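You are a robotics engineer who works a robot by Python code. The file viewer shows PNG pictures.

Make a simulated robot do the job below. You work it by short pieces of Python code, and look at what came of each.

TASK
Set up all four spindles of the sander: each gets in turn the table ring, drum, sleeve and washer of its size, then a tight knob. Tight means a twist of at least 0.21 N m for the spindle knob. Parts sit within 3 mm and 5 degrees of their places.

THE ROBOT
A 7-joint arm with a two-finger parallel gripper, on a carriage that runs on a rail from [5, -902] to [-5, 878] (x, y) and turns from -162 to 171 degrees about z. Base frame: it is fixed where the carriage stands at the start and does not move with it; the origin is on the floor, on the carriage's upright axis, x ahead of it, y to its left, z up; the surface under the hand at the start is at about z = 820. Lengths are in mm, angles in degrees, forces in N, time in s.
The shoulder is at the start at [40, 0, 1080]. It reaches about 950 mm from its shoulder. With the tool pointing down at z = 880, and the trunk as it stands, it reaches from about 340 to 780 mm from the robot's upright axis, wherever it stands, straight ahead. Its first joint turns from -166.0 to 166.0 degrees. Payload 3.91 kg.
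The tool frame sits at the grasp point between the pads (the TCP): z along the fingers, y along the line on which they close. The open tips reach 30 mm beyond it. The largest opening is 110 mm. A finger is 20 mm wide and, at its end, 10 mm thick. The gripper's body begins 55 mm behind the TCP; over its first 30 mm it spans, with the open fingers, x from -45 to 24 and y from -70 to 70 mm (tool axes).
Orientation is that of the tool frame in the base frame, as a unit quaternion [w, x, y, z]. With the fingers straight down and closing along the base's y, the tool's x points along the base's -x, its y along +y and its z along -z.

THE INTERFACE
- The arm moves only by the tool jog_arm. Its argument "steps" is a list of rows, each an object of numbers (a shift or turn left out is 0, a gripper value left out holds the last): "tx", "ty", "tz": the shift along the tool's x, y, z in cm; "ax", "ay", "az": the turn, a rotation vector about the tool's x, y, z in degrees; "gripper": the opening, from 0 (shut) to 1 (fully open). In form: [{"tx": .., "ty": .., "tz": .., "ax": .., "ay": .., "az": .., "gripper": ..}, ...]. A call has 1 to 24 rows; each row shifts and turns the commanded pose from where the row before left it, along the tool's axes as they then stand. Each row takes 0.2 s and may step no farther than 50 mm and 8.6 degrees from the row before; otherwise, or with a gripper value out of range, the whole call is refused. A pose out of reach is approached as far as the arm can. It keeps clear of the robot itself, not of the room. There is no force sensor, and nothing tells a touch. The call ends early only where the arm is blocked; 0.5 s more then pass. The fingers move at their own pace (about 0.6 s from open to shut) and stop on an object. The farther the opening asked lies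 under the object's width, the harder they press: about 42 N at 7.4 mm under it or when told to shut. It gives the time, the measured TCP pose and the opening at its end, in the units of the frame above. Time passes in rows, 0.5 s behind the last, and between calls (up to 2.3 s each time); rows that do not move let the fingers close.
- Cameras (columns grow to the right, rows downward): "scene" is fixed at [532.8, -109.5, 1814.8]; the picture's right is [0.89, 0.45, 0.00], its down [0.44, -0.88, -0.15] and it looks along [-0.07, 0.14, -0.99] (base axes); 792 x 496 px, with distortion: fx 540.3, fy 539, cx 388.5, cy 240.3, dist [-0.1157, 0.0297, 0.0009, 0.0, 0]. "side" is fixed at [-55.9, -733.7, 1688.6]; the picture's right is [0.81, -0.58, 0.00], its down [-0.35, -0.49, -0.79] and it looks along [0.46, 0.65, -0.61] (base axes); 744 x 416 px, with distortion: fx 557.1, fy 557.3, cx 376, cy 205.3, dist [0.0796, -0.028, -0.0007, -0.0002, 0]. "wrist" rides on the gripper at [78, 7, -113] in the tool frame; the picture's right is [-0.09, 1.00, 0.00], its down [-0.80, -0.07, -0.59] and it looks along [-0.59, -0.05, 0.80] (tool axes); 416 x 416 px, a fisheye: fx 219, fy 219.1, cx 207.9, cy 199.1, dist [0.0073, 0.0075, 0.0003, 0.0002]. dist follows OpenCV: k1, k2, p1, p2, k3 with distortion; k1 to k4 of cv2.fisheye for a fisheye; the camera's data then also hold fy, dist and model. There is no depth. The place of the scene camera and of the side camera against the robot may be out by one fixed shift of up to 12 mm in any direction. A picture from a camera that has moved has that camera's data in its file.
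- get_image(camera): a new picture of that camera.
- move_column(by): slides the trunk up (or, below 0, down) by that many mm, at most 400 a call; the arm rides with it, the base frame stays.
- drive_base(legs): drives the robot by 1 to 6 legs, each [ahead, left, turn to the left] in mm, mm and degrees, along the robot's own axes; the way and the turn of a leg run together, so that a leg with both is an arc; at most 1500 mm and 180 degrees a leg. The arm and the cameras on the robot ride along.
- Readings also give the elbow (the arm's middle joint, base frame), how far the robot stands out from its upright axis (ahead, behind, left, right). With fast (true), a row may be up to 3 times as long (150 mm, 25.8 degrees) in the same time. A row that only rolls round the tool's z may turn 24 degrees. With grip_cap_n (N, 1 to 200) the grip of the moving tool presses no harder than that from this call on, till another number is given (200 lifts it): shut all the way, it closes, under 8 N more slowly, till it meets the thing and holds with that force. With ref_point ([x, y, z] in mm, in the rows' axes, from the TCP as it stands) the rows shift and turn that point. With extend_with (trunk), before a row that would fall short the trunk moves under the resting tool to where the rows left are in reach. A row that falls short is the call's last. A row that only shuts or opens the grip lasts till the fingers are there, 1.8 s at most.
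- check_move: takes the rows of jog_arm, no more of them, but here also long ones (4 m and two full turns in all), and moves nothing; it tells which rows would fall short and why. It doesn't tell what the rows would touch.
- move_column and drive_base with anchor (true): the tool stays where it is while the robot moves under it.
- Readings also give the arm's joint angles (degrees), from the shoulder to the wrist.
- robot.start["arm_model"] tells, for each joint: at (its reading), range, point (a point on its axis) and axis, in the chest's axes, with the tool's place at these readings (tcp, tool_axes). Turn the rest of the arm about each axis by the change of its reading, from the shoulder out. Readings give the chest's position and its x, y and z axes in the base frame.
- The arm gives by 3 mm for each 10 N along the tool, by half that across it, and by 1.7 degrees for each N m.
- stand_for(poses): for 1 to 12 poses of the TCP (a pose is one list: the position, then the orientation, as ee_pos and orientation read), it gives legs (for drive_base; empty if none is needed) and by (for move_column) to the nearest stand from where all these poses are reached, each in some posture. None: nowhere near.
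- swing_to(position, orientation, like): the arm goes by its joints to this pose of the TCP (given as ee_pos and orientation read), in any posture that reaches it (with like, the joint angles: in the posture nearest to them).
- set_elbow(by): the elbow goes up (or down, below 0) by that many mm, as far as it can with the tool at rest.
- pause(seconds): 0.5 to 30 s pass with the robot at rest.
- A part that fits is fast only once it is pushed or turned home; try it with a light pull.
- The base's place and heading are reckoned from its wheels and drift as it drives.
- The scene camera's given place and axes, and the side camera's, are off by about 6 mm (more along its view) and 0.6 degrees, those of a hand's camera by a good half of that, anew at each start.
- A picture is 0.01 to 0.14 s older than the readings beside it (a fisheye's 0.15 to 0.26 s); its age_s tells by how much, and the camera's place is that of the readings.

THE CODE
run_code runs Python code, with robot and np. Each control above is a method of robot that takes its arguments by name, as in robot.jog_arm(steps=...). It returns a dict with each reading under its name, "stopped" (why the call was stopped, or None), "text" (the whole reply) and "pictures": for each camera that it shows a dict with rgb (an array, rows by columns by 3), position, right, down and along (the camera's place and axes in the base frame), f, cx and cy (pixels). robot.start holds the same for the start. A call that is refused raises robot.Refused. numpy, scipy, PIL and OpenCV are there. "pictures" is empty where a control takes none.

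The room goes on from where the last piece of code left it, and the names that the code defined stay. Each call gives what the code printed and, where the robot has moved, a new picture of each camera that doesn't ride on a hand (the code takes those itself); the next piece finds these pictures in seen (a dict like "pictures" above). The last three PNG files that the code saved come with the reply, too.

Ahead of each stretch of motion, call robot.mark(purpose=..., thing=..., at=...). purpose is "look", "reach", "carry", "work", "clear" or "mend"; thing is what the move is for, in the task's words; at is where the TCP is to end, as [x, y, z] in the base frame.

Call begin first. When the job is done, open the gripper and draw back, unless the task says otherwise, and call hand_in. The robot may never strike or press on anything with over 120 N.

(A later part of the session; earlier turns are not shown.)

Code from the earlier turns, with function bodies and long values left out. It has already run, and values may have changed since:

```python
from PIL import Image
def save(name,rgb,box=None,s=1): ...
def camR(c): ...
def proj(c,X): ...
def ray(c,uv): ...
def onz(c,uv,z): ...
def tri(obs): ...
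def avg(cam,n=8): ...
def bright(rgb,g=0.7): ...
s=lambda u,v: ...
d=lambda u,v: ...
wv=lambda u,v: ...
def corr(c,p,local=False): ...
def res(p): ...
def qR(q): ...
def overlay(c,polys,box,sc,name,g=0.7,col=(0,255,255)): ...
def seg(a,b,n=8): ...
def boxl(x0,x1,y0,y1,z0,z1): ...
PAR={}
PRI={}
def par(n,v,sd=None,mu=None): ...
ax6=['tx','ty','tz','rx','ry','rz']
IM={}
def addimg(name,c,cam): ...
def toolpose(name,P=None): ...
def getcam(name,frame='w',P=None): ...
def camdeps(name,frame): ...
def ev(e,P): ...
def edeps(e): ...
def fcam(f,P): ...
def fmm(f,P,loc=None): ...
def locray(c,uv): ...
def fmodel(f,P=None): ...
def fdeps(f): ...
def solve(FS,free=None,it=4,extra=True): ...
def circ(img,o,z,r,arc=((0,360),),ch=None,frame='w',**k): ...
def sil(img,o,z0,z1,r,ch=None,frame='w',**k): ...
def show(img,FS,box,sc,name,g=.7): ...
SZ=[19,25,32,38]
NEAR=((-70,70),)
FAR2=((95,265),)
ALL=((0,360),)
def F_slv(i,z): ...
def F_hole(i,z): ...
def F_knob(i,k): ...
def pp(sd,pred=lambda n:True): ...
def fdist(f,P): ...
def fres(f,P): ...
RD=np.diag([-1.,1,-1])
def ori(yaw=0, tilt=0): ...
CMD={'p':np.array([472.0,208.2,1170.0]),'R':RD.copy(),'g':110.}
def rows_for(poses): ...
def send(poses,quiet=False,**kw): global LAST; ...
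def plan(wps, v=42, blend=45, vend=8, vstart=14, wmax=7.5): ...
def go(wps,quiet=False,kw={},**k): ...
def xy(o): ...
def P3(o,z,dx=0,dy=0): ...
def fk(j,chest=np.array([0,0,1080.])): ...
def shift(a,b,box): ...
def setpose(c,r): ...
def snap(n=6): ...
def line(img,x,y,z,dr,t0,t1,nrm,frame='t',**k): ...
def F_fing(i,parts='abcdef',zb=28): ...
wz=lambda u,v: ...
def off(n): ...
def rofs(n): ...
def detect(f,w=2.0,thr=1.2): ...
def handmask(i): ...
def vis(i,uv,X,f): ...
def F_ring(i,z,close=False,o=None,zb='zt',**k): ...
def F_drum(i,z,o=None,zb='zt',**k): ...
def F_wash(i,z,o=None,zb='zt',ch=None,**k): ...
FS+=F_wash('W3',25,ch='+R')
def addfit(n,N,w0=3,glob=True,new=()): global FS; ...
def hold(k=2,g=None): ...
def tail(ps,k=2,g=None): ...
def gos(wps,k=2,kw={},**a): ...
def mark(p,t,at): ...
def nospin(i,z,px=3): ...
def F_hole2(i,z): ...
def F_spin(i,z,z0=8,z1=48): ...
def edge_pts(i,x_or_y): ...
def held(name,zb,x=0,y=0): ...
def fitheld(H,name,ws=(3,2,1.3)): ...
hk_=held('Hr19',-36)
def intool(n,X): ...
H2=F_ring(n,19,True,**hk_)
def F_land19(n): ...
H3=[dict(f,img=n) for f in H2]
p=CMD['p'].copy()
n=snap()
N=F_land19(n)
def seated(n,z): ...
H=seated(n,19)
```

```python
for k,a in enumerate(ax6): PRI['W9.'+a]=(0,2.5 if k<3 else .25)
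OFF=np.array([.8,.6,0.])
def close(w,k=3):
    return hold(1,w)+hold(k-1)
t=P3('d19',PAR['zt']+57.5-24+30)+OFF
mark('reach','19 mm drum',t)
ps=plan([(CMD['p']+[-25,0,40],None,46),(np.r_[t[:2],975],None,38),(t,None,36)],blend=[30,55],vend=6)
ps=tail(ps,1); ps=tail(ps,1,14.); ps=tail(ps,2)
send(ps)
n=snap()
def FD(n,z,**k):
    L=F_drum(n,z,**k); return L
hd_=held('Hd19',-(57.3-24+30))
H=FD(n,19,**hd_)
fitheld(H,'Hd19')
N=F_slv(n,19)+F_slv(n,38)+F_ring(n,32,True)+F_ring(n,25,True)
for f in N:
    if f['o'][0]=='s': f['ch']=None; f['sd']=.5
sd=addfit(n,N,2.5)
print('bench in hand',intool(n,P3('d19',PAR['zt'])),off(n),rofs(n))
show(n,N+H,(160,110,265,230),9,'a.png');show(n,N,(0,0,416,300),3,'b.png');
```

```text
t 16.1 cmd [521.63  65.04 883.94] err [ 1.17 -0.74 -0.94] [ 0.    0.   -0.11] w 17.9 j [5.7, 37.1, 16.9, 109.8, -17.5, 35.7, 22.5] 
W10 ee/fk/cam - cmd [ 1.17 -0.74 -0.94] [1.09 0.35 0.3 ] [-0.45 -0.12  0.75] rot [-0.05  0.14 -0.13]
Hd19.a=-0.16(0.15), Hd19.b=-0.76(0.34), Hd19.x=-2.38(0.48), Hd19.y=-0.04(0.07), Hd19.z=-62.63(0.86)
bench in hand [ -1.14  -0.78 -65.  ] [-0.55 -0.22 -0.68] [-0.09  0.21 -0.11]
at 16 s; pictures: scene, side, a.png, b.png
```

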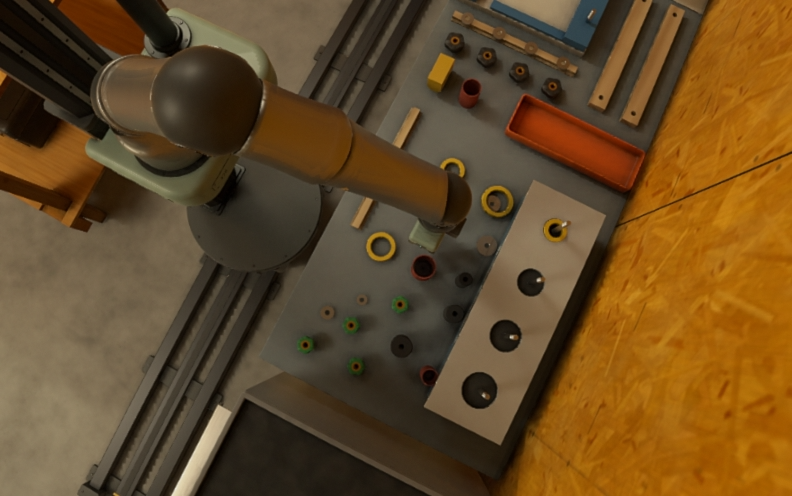

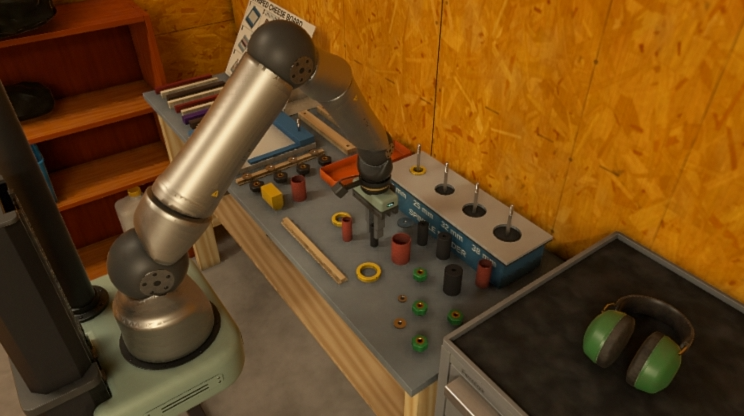

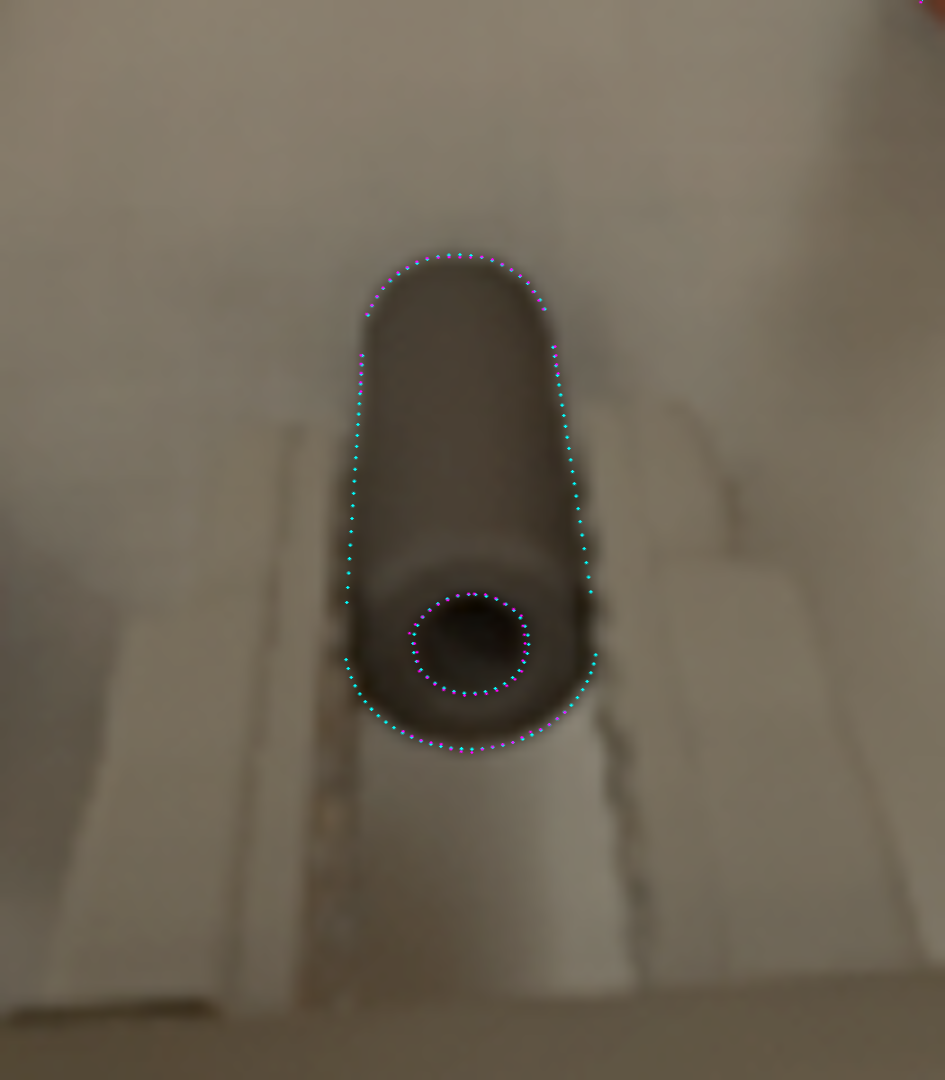

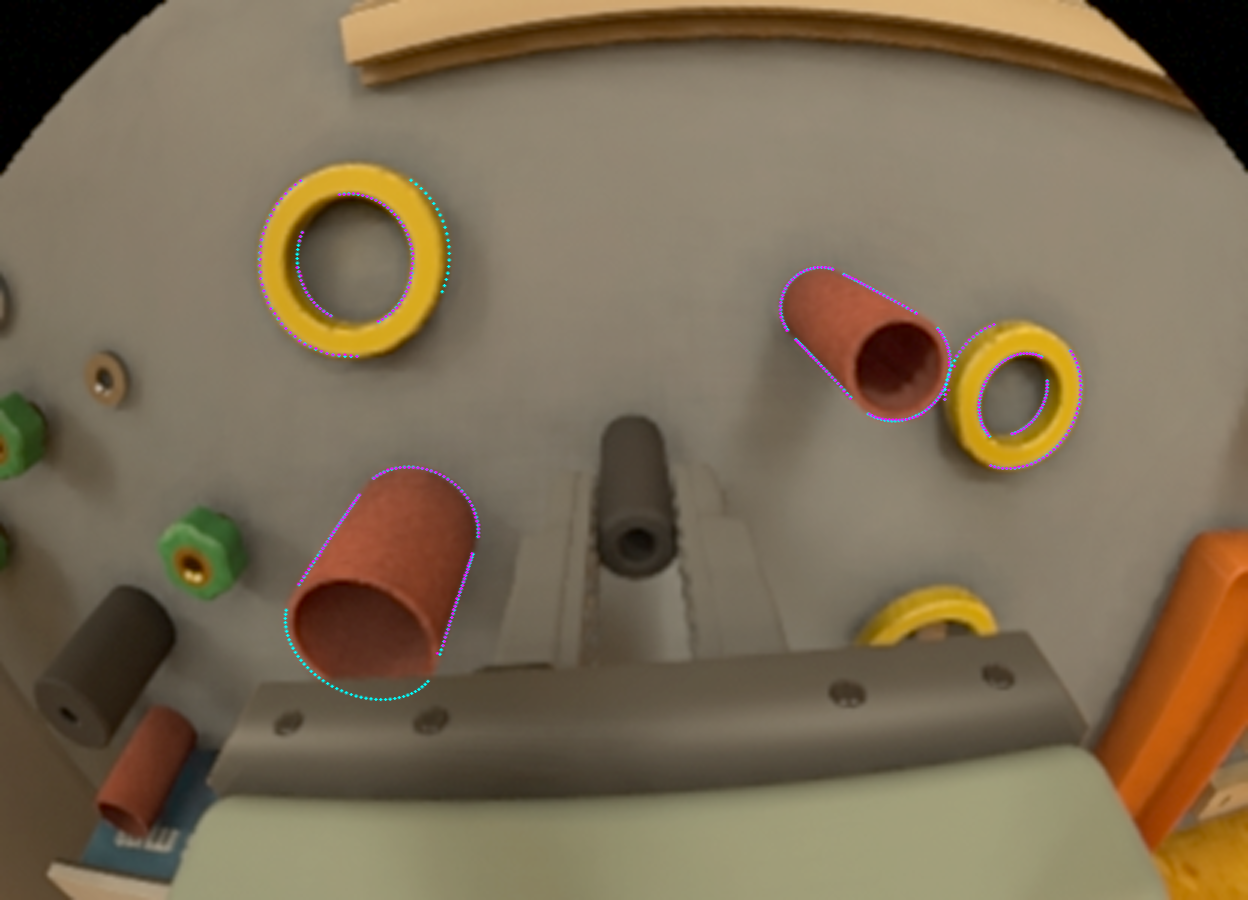

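```python
par('g19.x',PAR['d19.x'],1);par('g19.y',PAR['d19.y'],2)
G=F_drum(n,19,o='g19')
for w_ in (2,1.3):
    for f in G: detect(f,w_)
    sd=solve(FS+G,it=2)
FS+=G
pp(sd,lambda k:k[:3] in('wri','zt','zs','W10','hr','hd','hs','rb','rd1','g19','d19','h19','so1'))
print('drum bottom in hand',intool(n,P3('g19',PAR['zt'])),'top',intool(n,P3('g19',PAR['zt']+PAR['hd'])),off(n),rofs(n))
for f in G: print(f['kind'],np.mean(fres(f,PAR)).round(2),np.std(fres(f,PAR)).round(2))
# spindle tip
def ring3(x,y,z,r,n=40): a=np.linspace(0,2*np.pi,n); return np.c_[x+r*np.cos(a),y+r*np.sin(a),np.full(n,z)]
L=[]
for z in (19,25):
    for h in (50,75): L.append(ring3(*xy(f'h{z}'),PAR['zs']+h,4))
a=overlay(getcam('W6'),L,np.array((50,170,100,240)),12,None); b=overlay(getcam('W6'),L,np.array((187,170,237,240)),12,None)
Image.fromarray(np.hstack([a,b])).save('a.png')
```

```text
W10.rx=0.02(0.08), W10.ry=0.06(0.10), W10.rz=0.03(0.07), W10.tx=-0.43(0.32), W10.ty=0.29(0.33), W10.tz=0.79(0.38), d19.x=520.76(0.34), d19.y=64.40(0.33), g19.x=520.90(0.34), g19.y=64.98(0.33), h19.x=714.36(0.48), h19.y=146.89(0.35), hd=57.38(0.20), hr=8.70(0.21), hs=58.92(0.30), rb=4.22(0.05), rd19=9.25(0.05), so19=11.59(0.08), wrist.rx=-0.05(0.08), wrist.ry=-0.37(0.07), wrist.rz=-0.09(0.04), wrist.tx=-3.72(0.21), wrist.ty=1.88(0.26), wrist.tz=-2.47(0.34), zs=907.94(0.55), zt=819.67(0.62)
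drum bottom in hand [ -1.03  -0.12 -64.86] top [-1.24 -0.15 -7.47] [-0.54 -0.1  -0.58] [-0.04  0.2  -0.1 ]
circ 0.05 0.19
circ -0.0 0.16
sil 0.12 0.08
circ 0.14 0.23
at 16 s; pictures: a.png
```

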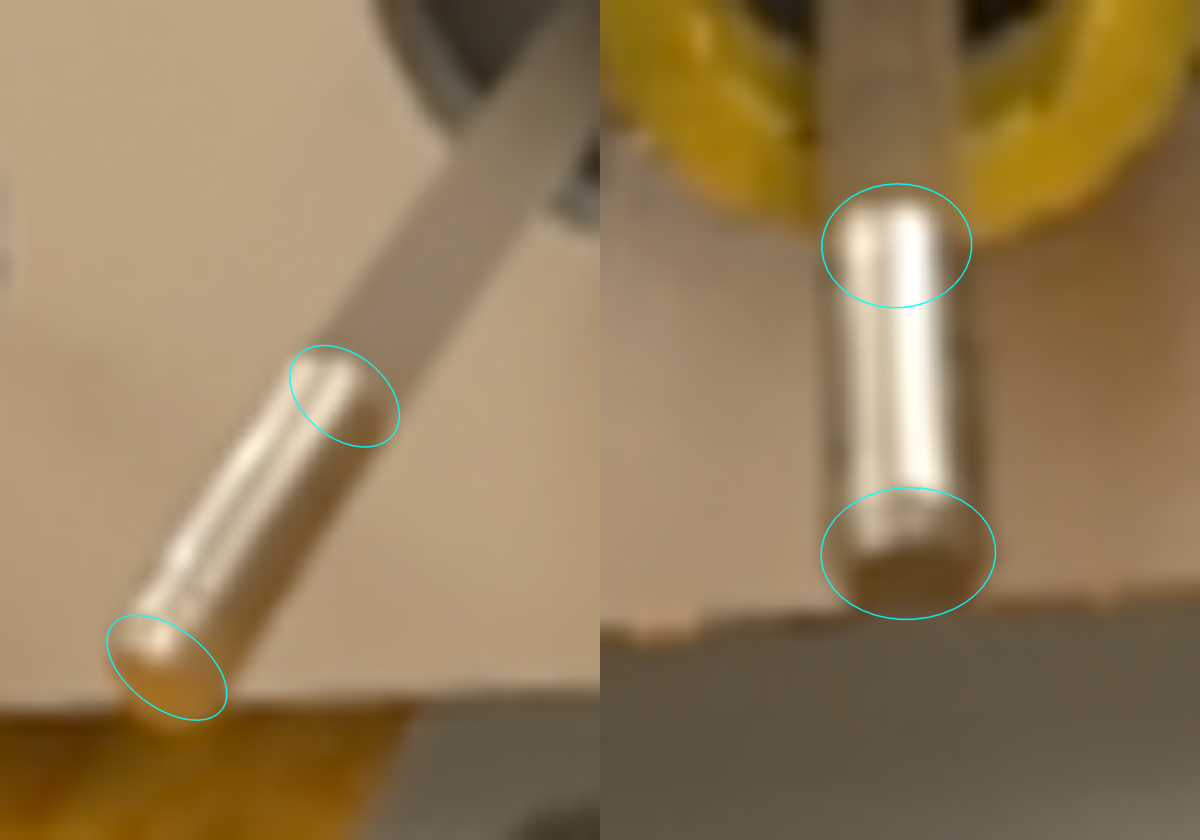

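```python
HB=intool(n,P3('g19',PAR['zt'])); Href=n; GG=G
par('htip',77,1);par('hth',52,2)
OFF=np.array([.7,.5,0.])
t=P3('h19',PAR['zs']+77+4)-HB+OFF
mark('carry','19 mm drum',P3('h19',PAR['zs']-6)-HB)
gos([(CMD['p']+[10,5,150],),(t+[0,0,24],),(t,)],blend=[100,22],vend=5)
n=snap()
save('b.png',bright(IM[n]['rgb']),(0,0,416,260),3)
save('a.png',bright(IM[n]['rgb']),(165,90,260,210),9)
print(shift(Href,n,(198,168,226,196)))
```

```text
t 19.0 cmd [ 716.09  147.51 1053.8 ] err [-1.09 -1.31  0.1 ] [ 0.    0.   -0.11] w 17.9 j [-5.0, 55.1, 19.6, 44.1, -16.1, 82.7, 18.7] 
W11 ee/fk/cam - cmd [-1.09 -1.31  0.1 ] [-0.27 -0.48 -0.33] [-2.38 -1.14 -0.18] rot [ 0.01  0.06 -0.05]
[ 0.57 -0.64]
at 19 s; pictures: scene, side, b.png, a.png
```

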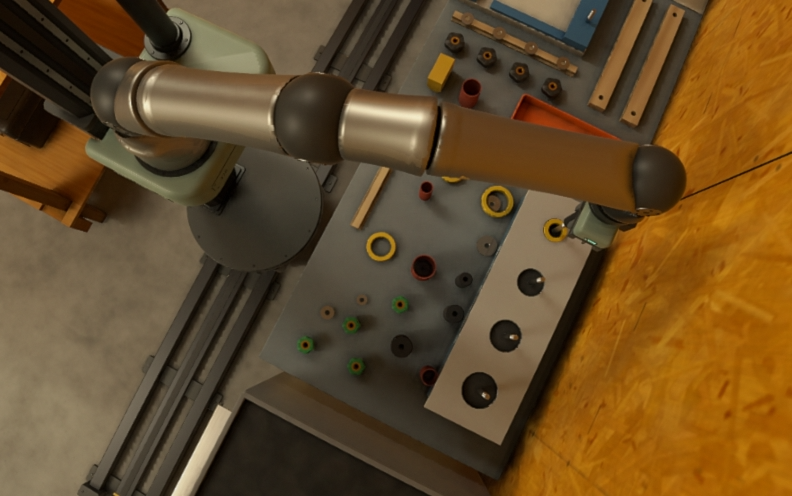

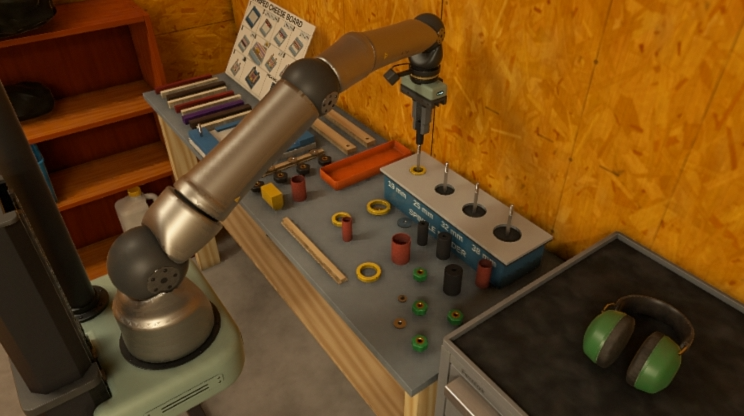

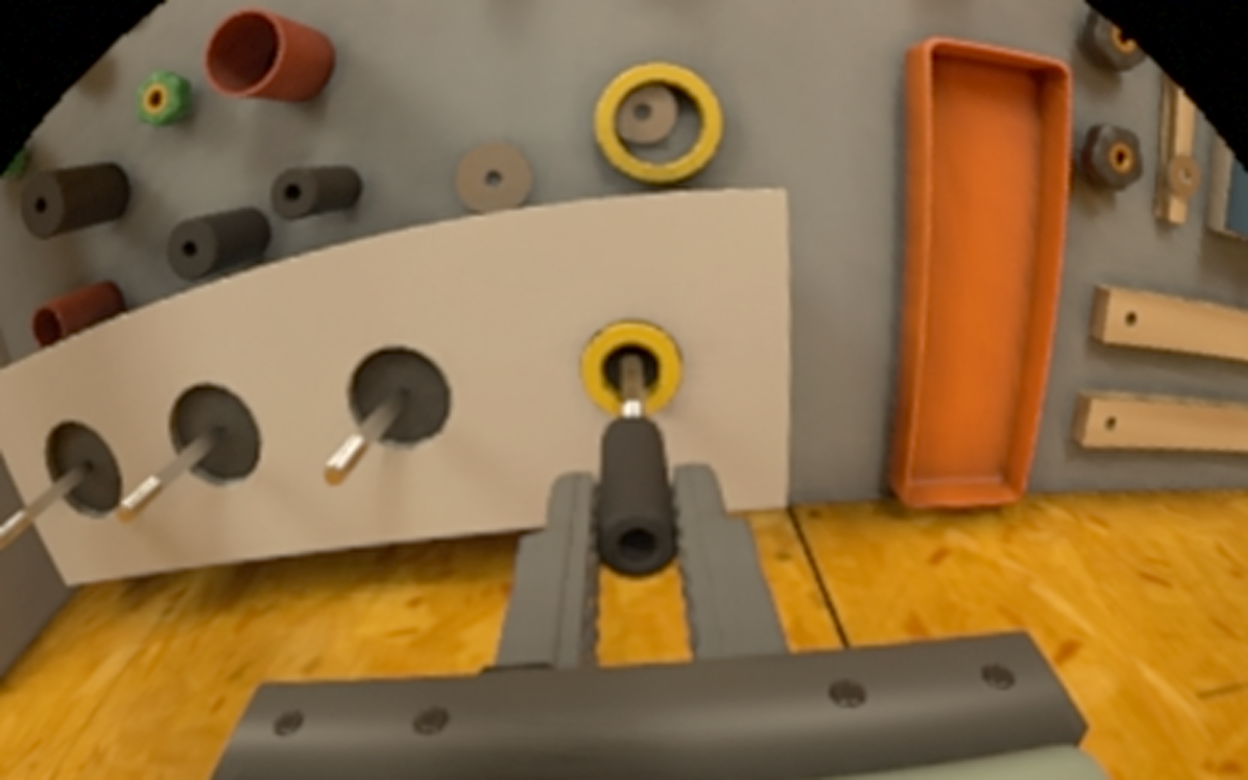

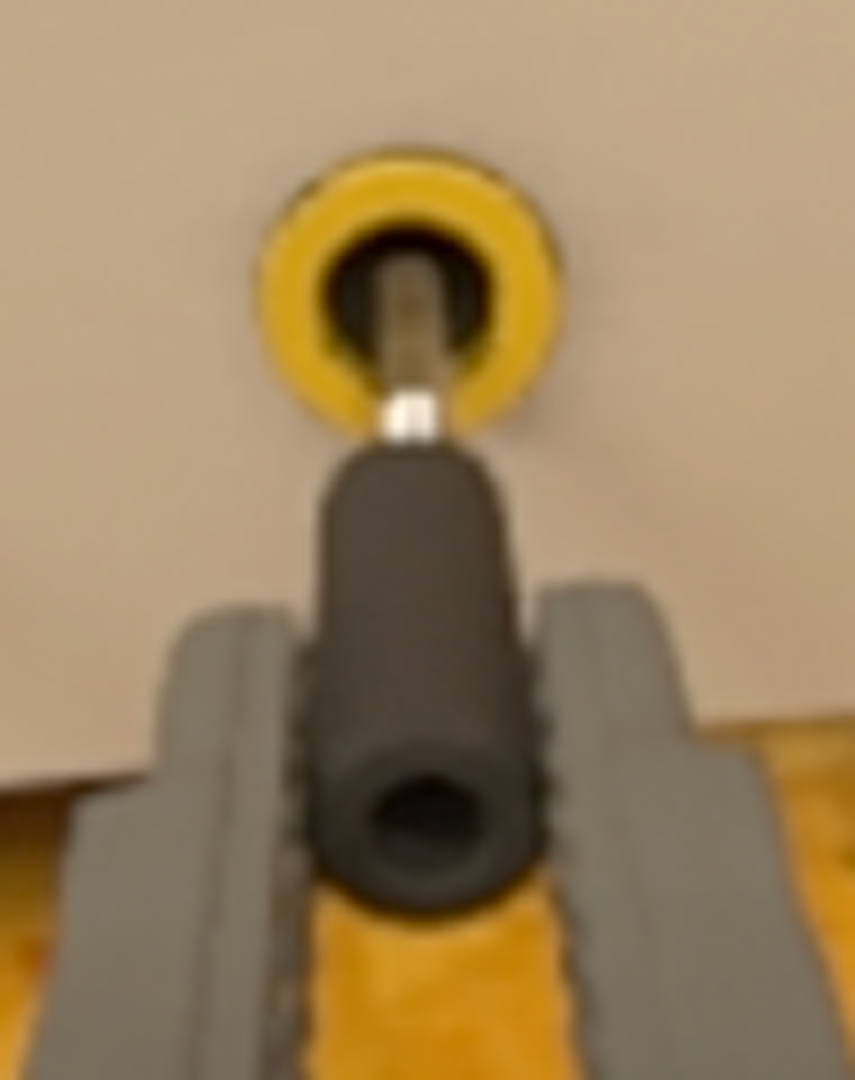

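```python
ONB=set([f'{a}{z}' for a in 'rdsw' for z in SZ]+['k1','k2','k3','k4'])-{'r19','d19'}   # still on the bench
STAGE={19:1,25:0,32:0,38:0}
def cyls():
    C={}; zt=PAR['zt']
    for o in ONB:
        z=o[1:]
        r,h={'r':lambda:(PAR['ro'+z],12 if z=='38' else 9),'d':lambda:(PAR['rd'+z],58),'s':lambda:(PAR['so'+z],59),'w':lambda:(PAR['rw'+z],3),'k':lambda:(17,21)}[o[0]]()
        C[o]=(*xy(o),r,zt,zt+h)
    for z in SZ:
        C[f'sp{z}']=(*xy(f'h{z}'),4,PAR['zs']-6,PAR['zs']+77)
        if STAGE[z]>1: C[f'st{z}']=(*xy(f'h{z}'),z/2+2,PAR['zs'],PAR['zs']+56)
        if STAGE[z]>4: C[f'kn{z}']=(*xy(f'h{z}'),17,PAR['zs']+55,PAR['zs']+78)
    return C
def occ(i,skip,heldc=None,mg=2.2):
    C={k:v for k,v in cyls().items() if k not in skip}
    if heldc is not None:
        p,R=toolpose(i); b=p+R@np.diag([-1.,1,-1])@heldc[0]; C['held']=(b[0],b[1],heldc[1],b[2],b[2]+heldc[2])
    def m(uv,X):
        c=getcam(i); o=c['position']; r=ray(c,uv); ok=np.ones(len(uv),bool)
        for k,(x,y,rad,z0,z1) in C.items():
            g=mg*np.linalg.norm(np.array([x,y,z1])-o)/c['f']
            t0=(z1+g*.5-o[2])/r[:,2]; t1=(z0-g*.5-o[2])/r[:,2]
            t=np.clip(((x-o[0])*r[:,0]+(y-o[1])*r[:,1])/(r[:,0]**2+r[:,1]**2+1e-12),t0,t1)
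            ok&=np.hypot(o[0]+r[:,0]*t-x,o[1]+r[:,1]*t-y)>rad+g
        if X[:,2].mean()<PAR['zs']-15:
            t=(PAR['zs']-o[2])/r[:,2]; Q=o+r*t[:,None]; ok&=~((Q[:,0]>641)&(Q[:,1]<217)&(Q[:,1]>-224))
        if c['model']=='fisheye': ok&=np.hypot(uv[:,0]-208,uv[:,1]-199)<232
        return ok
    return m
def F_thread(i,z,**k): return [circ(i,f'h{z}',('zs','hth'),'rsp',((-36,37),),'+Y',sd=.35,**k)]
def F_land(i,heldc=None,skip=()):
    L=[]; c=getcam(i)
    def add(F,sk):
        m=occ(i,sk,heldc)
        for f in F: f['mask']=m
        L.extend(F)
    for o in sorted(ONB):
        if o in skip or o in('r38','w32'): continue
        uv=proj(c,P3(o,PAR['zt']+10))[0]; D=np.linalg.norm(P3(o,PAR['zt'])-c['position'])
        if not(0<uv[0]<416 and 0<uv[1]<270) or D>430: continue
        z=int(o[1:]); steep=np.hypot(*(xy(o)-c['position'][:2]))/D
        if o[0]=='r': add(F_ring(i,z,steep>.4 and D<230),[o])
        if o[0]=='d': add(F_drum(i,z),[o])
        if o[0]=='w': add(F_wash(i,z,sd=.5),[o])
        if o[0]=='k': add(F_knob(i,o),[o])
        if o[0]=='s':
            F=F_slv(i,z)
            for f in F: f['ch']=None; f['sd']=.5
            add(F,[o])
    for z in SZ:
        D=np.linalg.norm(P3(f'h{z}',PAR['zs'])-c['position'])
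        if D>430: continue
        if STAGE[z]==0: add([circ(i,f'h{z}','zs',f'rh{z}',((-85,85),),'-Y')],[])
        if STAGE[z]==1 and f'R{z}.x' in PAR: add([circ(i,f'R{z}',('zs',-6,'hr'),f'ri{z}',((-85,85),),'-Y')],[])
        if STAGE[z]<=1:
            add(F_thread(i,z),[f'sp{z}'])
            F=[sil(i,f'h{z}',('zs',10),('zs',48),'rsp','-Y')]; m0=occ(i,[f'sp{z}'],heldc)
            F[0]['mask']=lambda uv,X,m0=m0,z=z: m0(uv,X)&(np.linalg.norm(onz(getcam(i),uv,PAR['zs'])[:,:2]-xy(f'h{z}'),axis=1)>PAR[f'rh{z}']+5)
            L.extend(F)
    return L
def freeze(N):
    for f in N: f['mask']=None if len(f['uv'])<0 else f.get('mask')
for i in ('W6','W7','W8'):
    T=F_thread(i,19)+F_thread(i,25)
    for f in T: detect(f,2)
    FS+=T
solve(FS,it=1)
N=F_land(n,(HB,9.5,58))
sd=addfit(n,N,2.5,new=('R19',))
pp(sd,lambda k:k[:3] in('wri','zt','zs','W11','hth','rsp','R19','h19'))
def refit_held(name,mk,n0,n1,b,ws=(2,1.3)):
    # same model in both pictures with the height fixed: the difference tells a shift in the hand
    out=[]
    for i in (n0,n1):
        k=held(name,b[2],b[0],b[1]); PRI[name+'.z']=(b[2],.3); k['tilt']=(name+'.a',name+'.b',b[2])
        H=mk(i,k); fitheld(H,name,ws); out.append([PAR[name+'.'+a] for a in 'xyzab'])
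    return np.array(out),H
HB=intool(Href,P3('g19',PAR['zt']))
o_,H=refit_held('Hd19',lambda i,k:F_drum(i,19,**k),Href,n,HB)
print('HB',HB,'tip in hand',intool(n,P3('h19',PAR['zs']+77)),off(n),rofs(n))
show(n,N+H,(0,0,416,260),3,'b.png');show(n,N+H,(165,90,260,210),9,'a.png');
```

```text
R19.x=714.94(0.41), R19.y=146.83(0.34), W11.rx=-0.03(0.08), W11.ry=0.15(0.08), W11.rz=-0.02(0.06), W11.tx=-0.10(0.36), W11.ty=-0.03(0.35), W11.tz=0.24(0.45), h19.x=714.54(0.39), h19.y=146.71(0.30), hth=51.07(0.22), rsp=3.72(0.03), wrist.rx=-0.05(0.07), wrist.ry=-0.33(0.07), wrist.rz=-0.08(0.04), wrist.tx=-3.60(0.19), wrist.ty=1.90(0.24), wrist.tz=-2.51(0.34), zs=907.98(0.53), zt=819.60(0.59)
Hd19.a=-0.17(0.15), Hd19.b=-0.20(0.18), Hd19.x=-1.12(0.15), Hd19.y=-0.19(0.09), Hd19.z=-64.77(0.29)
Hd19.a=-0.26(0.14), Hd19.b=-0.38(0.18), Hd19.x=-0.96(0.15), Hd19.y=-0.20(0.08), Hd19.z=-64.83(0.28)
HB [ -1.06  -0.12 -64.86] tip in hand [ -0.34   0.18 -68.94] [ 0.95  0.95 -0.11] [-0.03  0.21 -0.08]
at 19 s; pictures: b.png, a.png
```

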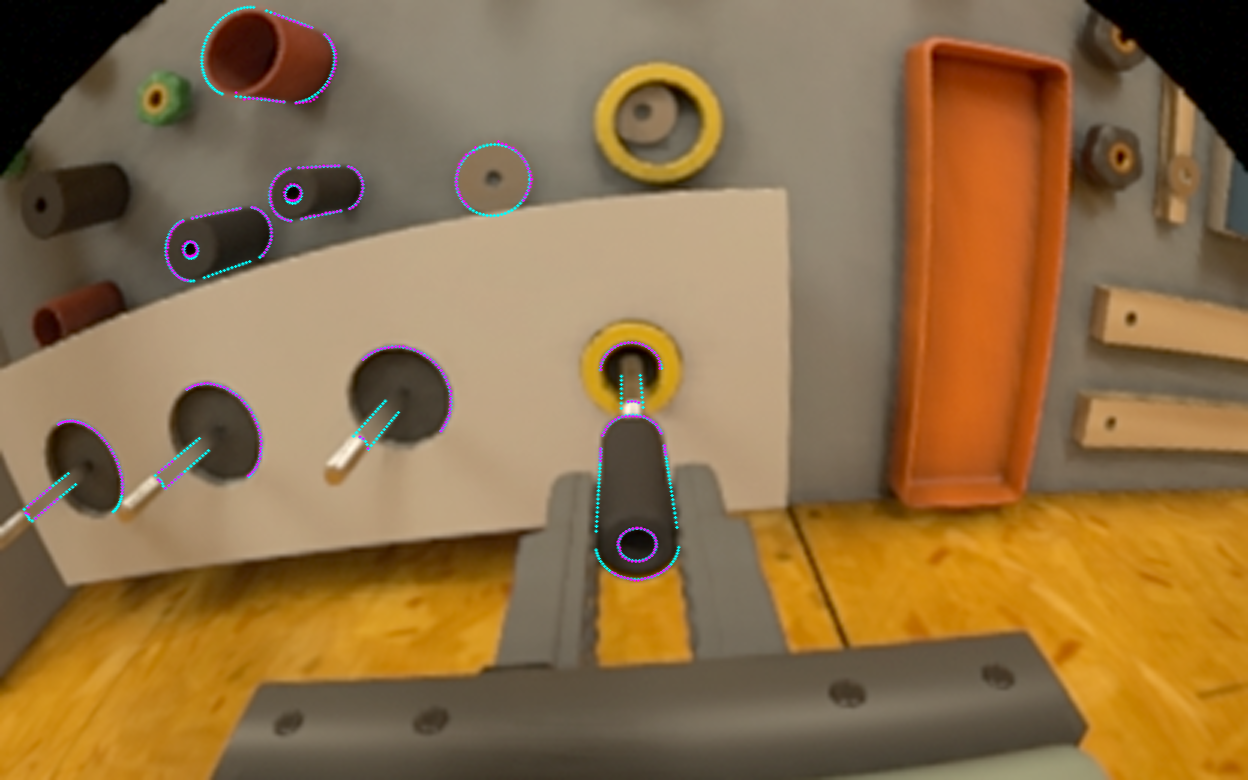

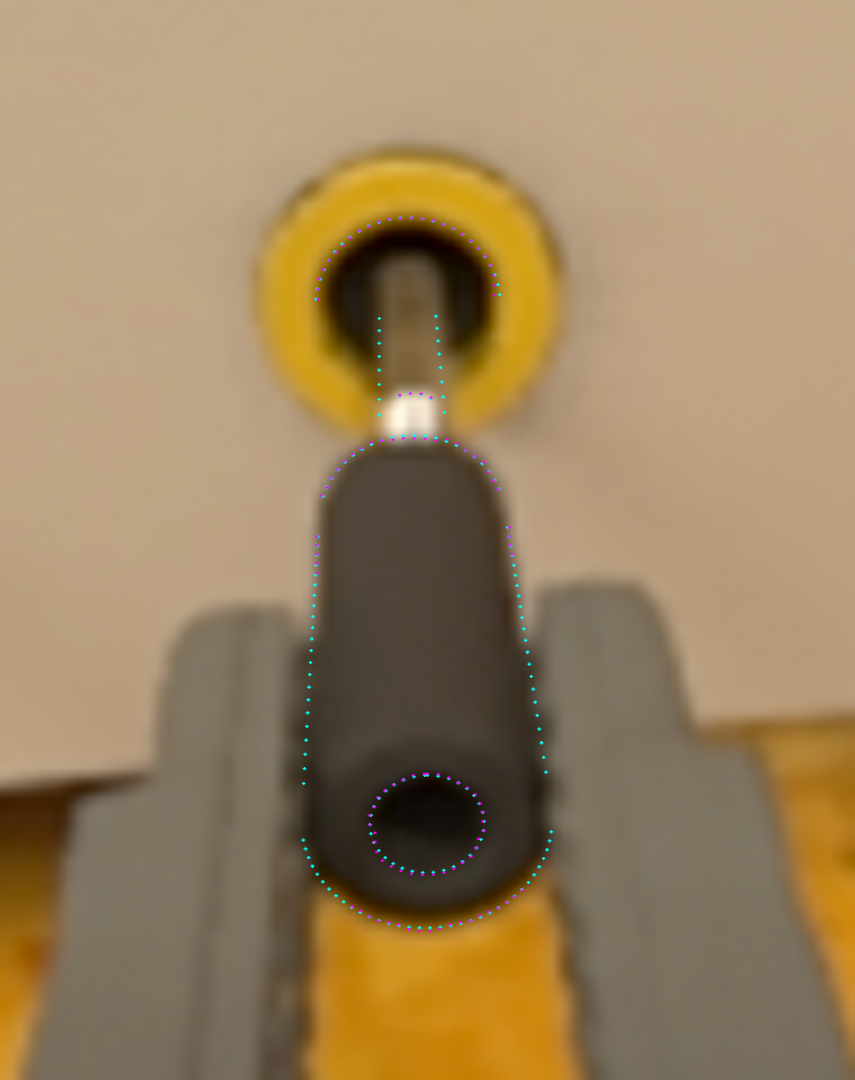

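```python
p=CMD['p'].copy(); dxy=np.array([.45,.2,0])
send([(p+dxy+[0,0,-2],RD,None),(p+dxy+[0,0,-5.5],RD,None),(p+dxy+[0,0,-10],RD,None),(p+dxy+[0,0,-15],RD,None)])
n2=snap()
o_,H=refit_held('Hd19',lambda i,k:F_drum(i,19,**k),n,n2,HB)
show(n2,H,(165,90,260,210),9,'a.png');
```

```text
t 20.3 cmd [ 716.54  147.71 1038.8 ] err [ 0.16 -0.11 -1.2 ] [-0.11  0.11 -0.11] w 17.9 j [-5.0, 55.8, 19.3, 45.1, -16.2, 81.1, 18.9] 
W12 ee/fk/cam - cmd [ 0.16 -0.11 -1.2 ] [ 0.8  -0.75 -0.17] [-0.69 -0.12 -0.62] rot [-0.13  0.16 -0.13]
Hd19.a=-0.26(0.14), Hd19.b=-0.38(0.18), Hd19.x=-0.96(0.15), Hd19.y=-0.20(0.08), Hd19.z=-64.83(0.28)
Hd19.a=-0.23(0.15), Hd19.b=-0.18(0.18), Hd19.x=-1.11(0.15), Hd19.y=-0.18(0.08), Hd19.z=-64.80(0.29)
at 20 s; pictures: scene, side, a.png
```

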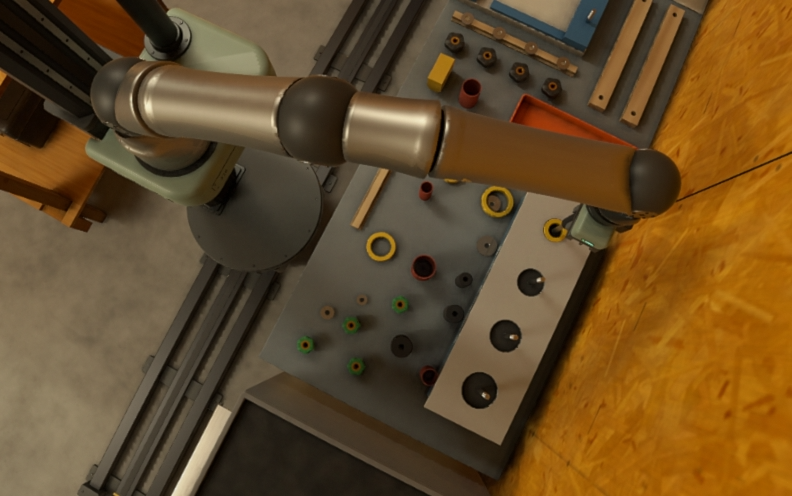

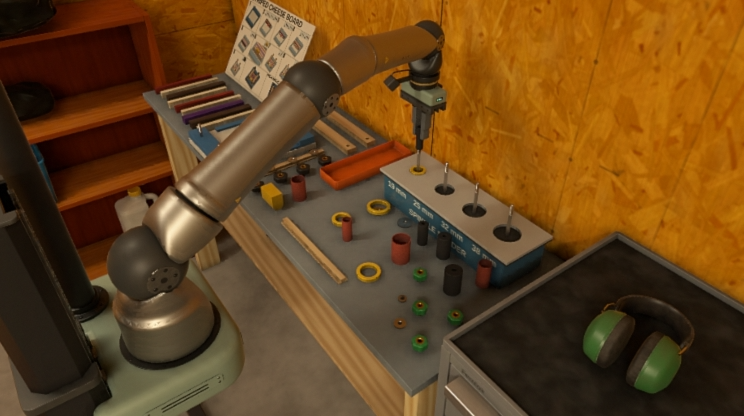

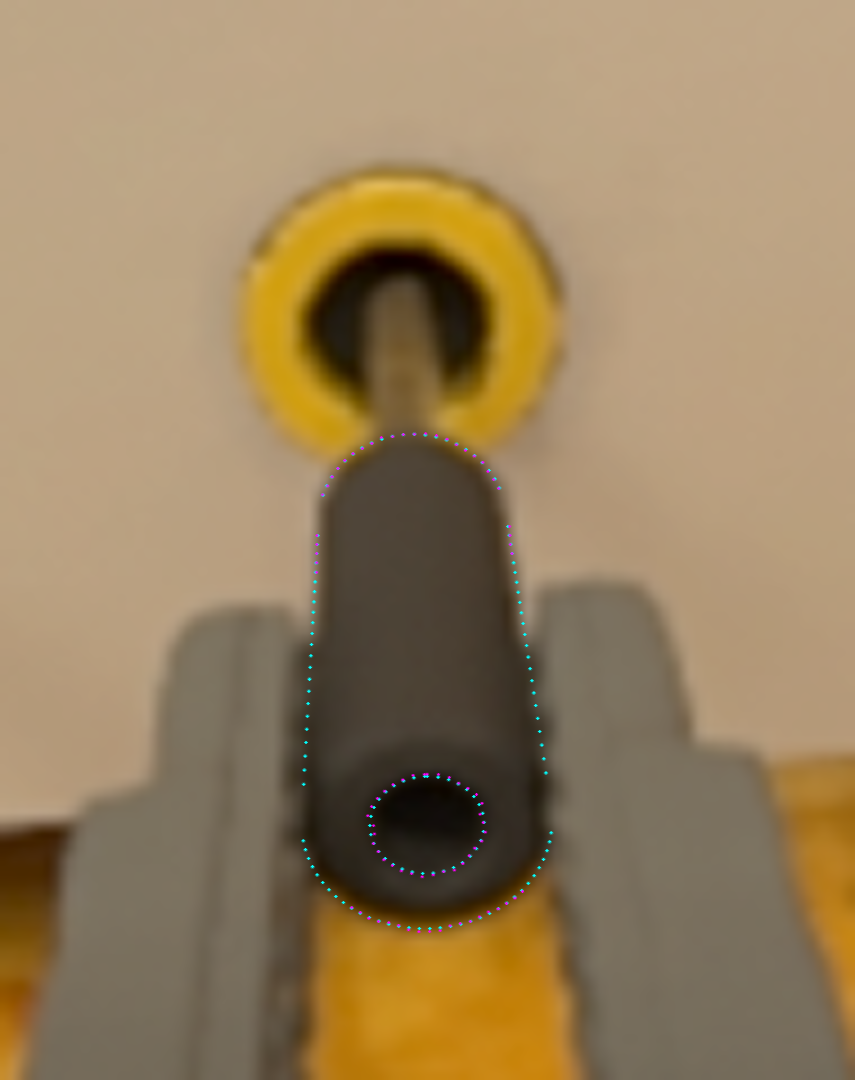

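```python
t=np.r_[CMD['p'][:2]+[-.2,0],PAR['zs']-6-HB[2]-1.5]
gos([(t,)],v=18,vend=3,k=1)
n=snap()
N=[f for f in F_land(n,(HB,9.5,58)) if f['o'] not in('h19','R19')]
sd=addfit(n,N,2.5)
o_,H=refit_held('Hd19',lambda i,k:F_drum(i,19,**k)[::3],Href,n,HB)
print('HB',HB,'floor in hand',intool(n,P3('h19',PAR['zs']-6)),off(n),rofs(n))
show(n,N+H,(165,110,260,230),9,'a.png');
```

```text
t 21.7 cmd [716.34 147.71 965.34] err [-0.14 -1.71  0.06] [-0.11 -0.11 -0.11] w 18.1 j [-4.5, 58.3, 18.3, 51.9, -16.4, 71.8, 19.7] 
W13 ee/fk/cam - cmd [-0.14 -1.71  0.06] [ 0.62 -0.89  1.04] [-0.87  0.47  0.6 ] rot [-0.03 -0.03 -0.09]
Hd19.a=-0.05(0.52), Hd19.b=-1.12(1.20), Hd19.x=-0.23(1.18), Hd19.y=-0.09(0.50), Hd19.z=-64.84(0.30)
Hd19.a=0.79(0.53), Hd19.b=-1.30(2.03), Hd19.x=-0.14(1.90), Hd19.y=-0.30(0.51), Hd19.z=-64.81(0.30)
HB [ -1.06  -0.12 -64.86] floor in hand [ -2.27  -0.01 -65.58] [-0.49  0.93 -1.97] [-0.08  0.05 -0.15]
at 22 s; pictures: scene, side, a.png
```

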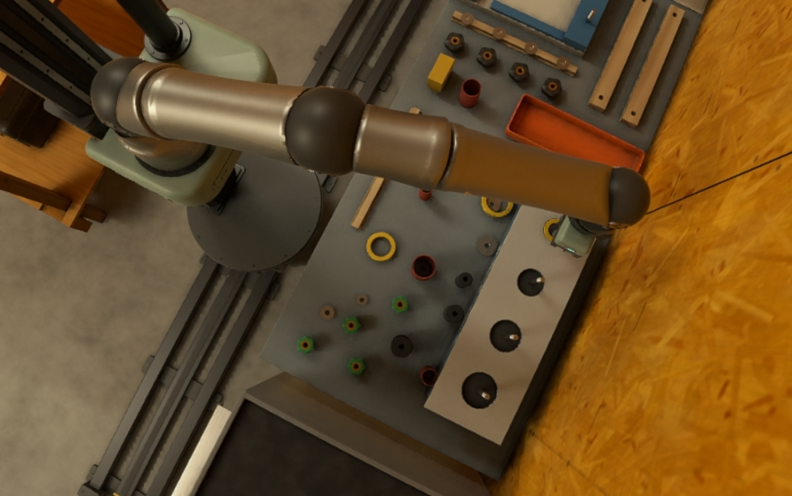

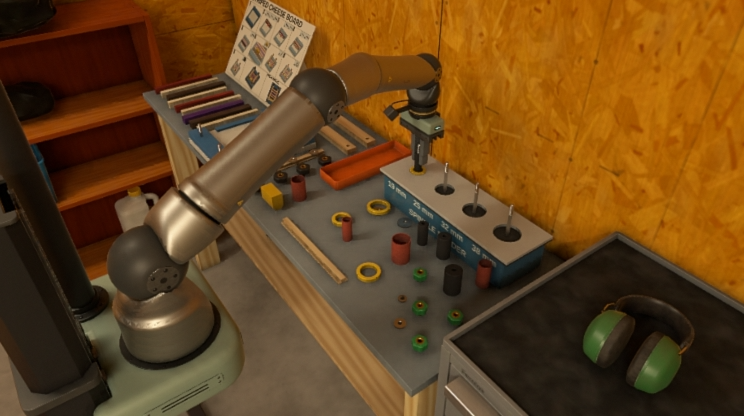

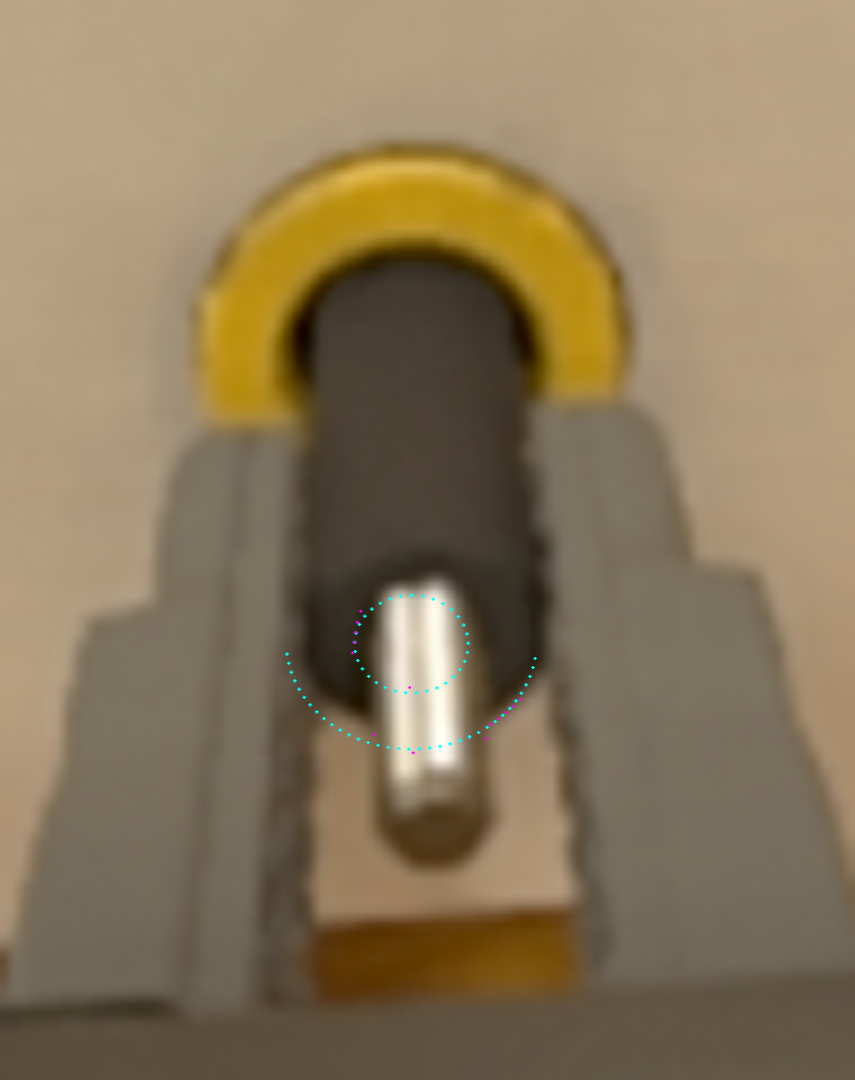

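```python
STAGE[19]=2
for k,a in enumerate(ax6): PRI['W13.'+a]=(0,1.5 if k<3 else .2)
def release(w): return hold(1,w)+hold(1)
def then(ps,wps,**k):
    # plan on from the end of ps without sending
    sv=dict(CMD); CMD['p'],CMD['R']=ps[-1][0],ps[-1][1]
    for q in ps:
        if q[2] is not None: CMD['g']=q[2]
    try: return ps+plan(wps,**k)
    finally: CMD.update(sv)
mark('clear','19 mm drum',CMD['p']+[-25,0,35])
OFF=np.array([-.3,0,0.])
t=P3('s19',PAR['zt']+58.5-22+30)+OFF
ps=then(hold(1,34.),[(CMD['p']+[-20,0,35],None,40),(np.r_[t[:2],980],None,40),(t,None,40)],blend=[30,55],vend=6)
k=3; send(ps[:k],quiet=True) if False else None
mark('reach','19 mm sleeve',t)
ps=tail(ps,1); ps=tail(ps,1,18.); ps=tail(ps,2)
send(ps)
n=snap(); ONB.discard('s19')
def F_slv2(i,z,o,zb='zt',**k):
    return [circ(i,o,(zb,'hs'),f'so{z}',FAR2,None,**k),circ(i,o,zb,f'so{z}',NEAR,None,**k),sil(i,o,(zb,5),(zb,'hs',-5),f'so{z}',None,**k),circ(i,o,(zb,'hs'),f'si{z}',((-80,80),),'-Y',**k)]
def gripfit(n,o,mk,r,h):
    g='g'+o; par(g+'.x',PAR[o+'.x'],1.5);par(g+'.y',PAR[o+'.y'],2.5)
    b=intool(n,P3(g,PAR['zt']))
    N=F_land(n,(b,r,h)); addfit(n,N,2.5,glob=False)
    G=mk(n,g)
    for w_ in (3,2,1.3):
        for f in G: detect(f,w_)
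        solve(G,lambda k:k.startswith(g+'.'),it=2,extra=False)
    FS.extend(G); sd=solve(FS,it=2)
    for f in G: detect(f,1.2)
    sd=solve(FS,it=1)
    b=intool(n,P3(g,PAR['zt'])); print('bottom in hand',b,'off',off(n),rofs(n),[np.mean(fres(f,PAR)).round(2) for f in G if len(f['uv'])>2])
    return b,N,G,sd
HB,N,G,sd=gripfit(n,'s19',lambda i,g:F_slv2(i,19,g),11.6,59); Href=n
pp(sd,lambda k:k in('hs','hd','so19','si19','zt','zs'))
show(n,N+G,(0,0,416,260),3,'b.png');show(n,N+G,(165,110,260,230),9,'a.png');
```

```text
t 25.6 cmd [482.02 120.9  885.8 ] err [ 2.58 -1.8   0.3 ] [-0.23  0.   -0.11] w 22.4 j [-1.0, 34.1, 17.2, 115.5, -17.9, 32.9, 30.7] 
W14 ee/fk/cam - cmd [ 2.58 -1.8   0.3 ] [ 1.07 -1.36  0.65] [-0.32 -1.56  1.11] rot [-0.11  0.04 -0.15]
bottom in hand [  0.05  -0.21 -67.36] off [-0.81  1.69 -0.78] [ 0.05  0.09 -0.12] [np.float64(-0.06), np.float64(-0.04), np.float64(0.02), np.float64(-0.03)]
hd=57.76(0.15), hs=58.83(0.25), si19=9.70(0.10), so19=11.59(0.06), zs=907.81(0.50), zt=819.22(0.55)
at 26 s; pictures: scene, side, b.png, a.png
```

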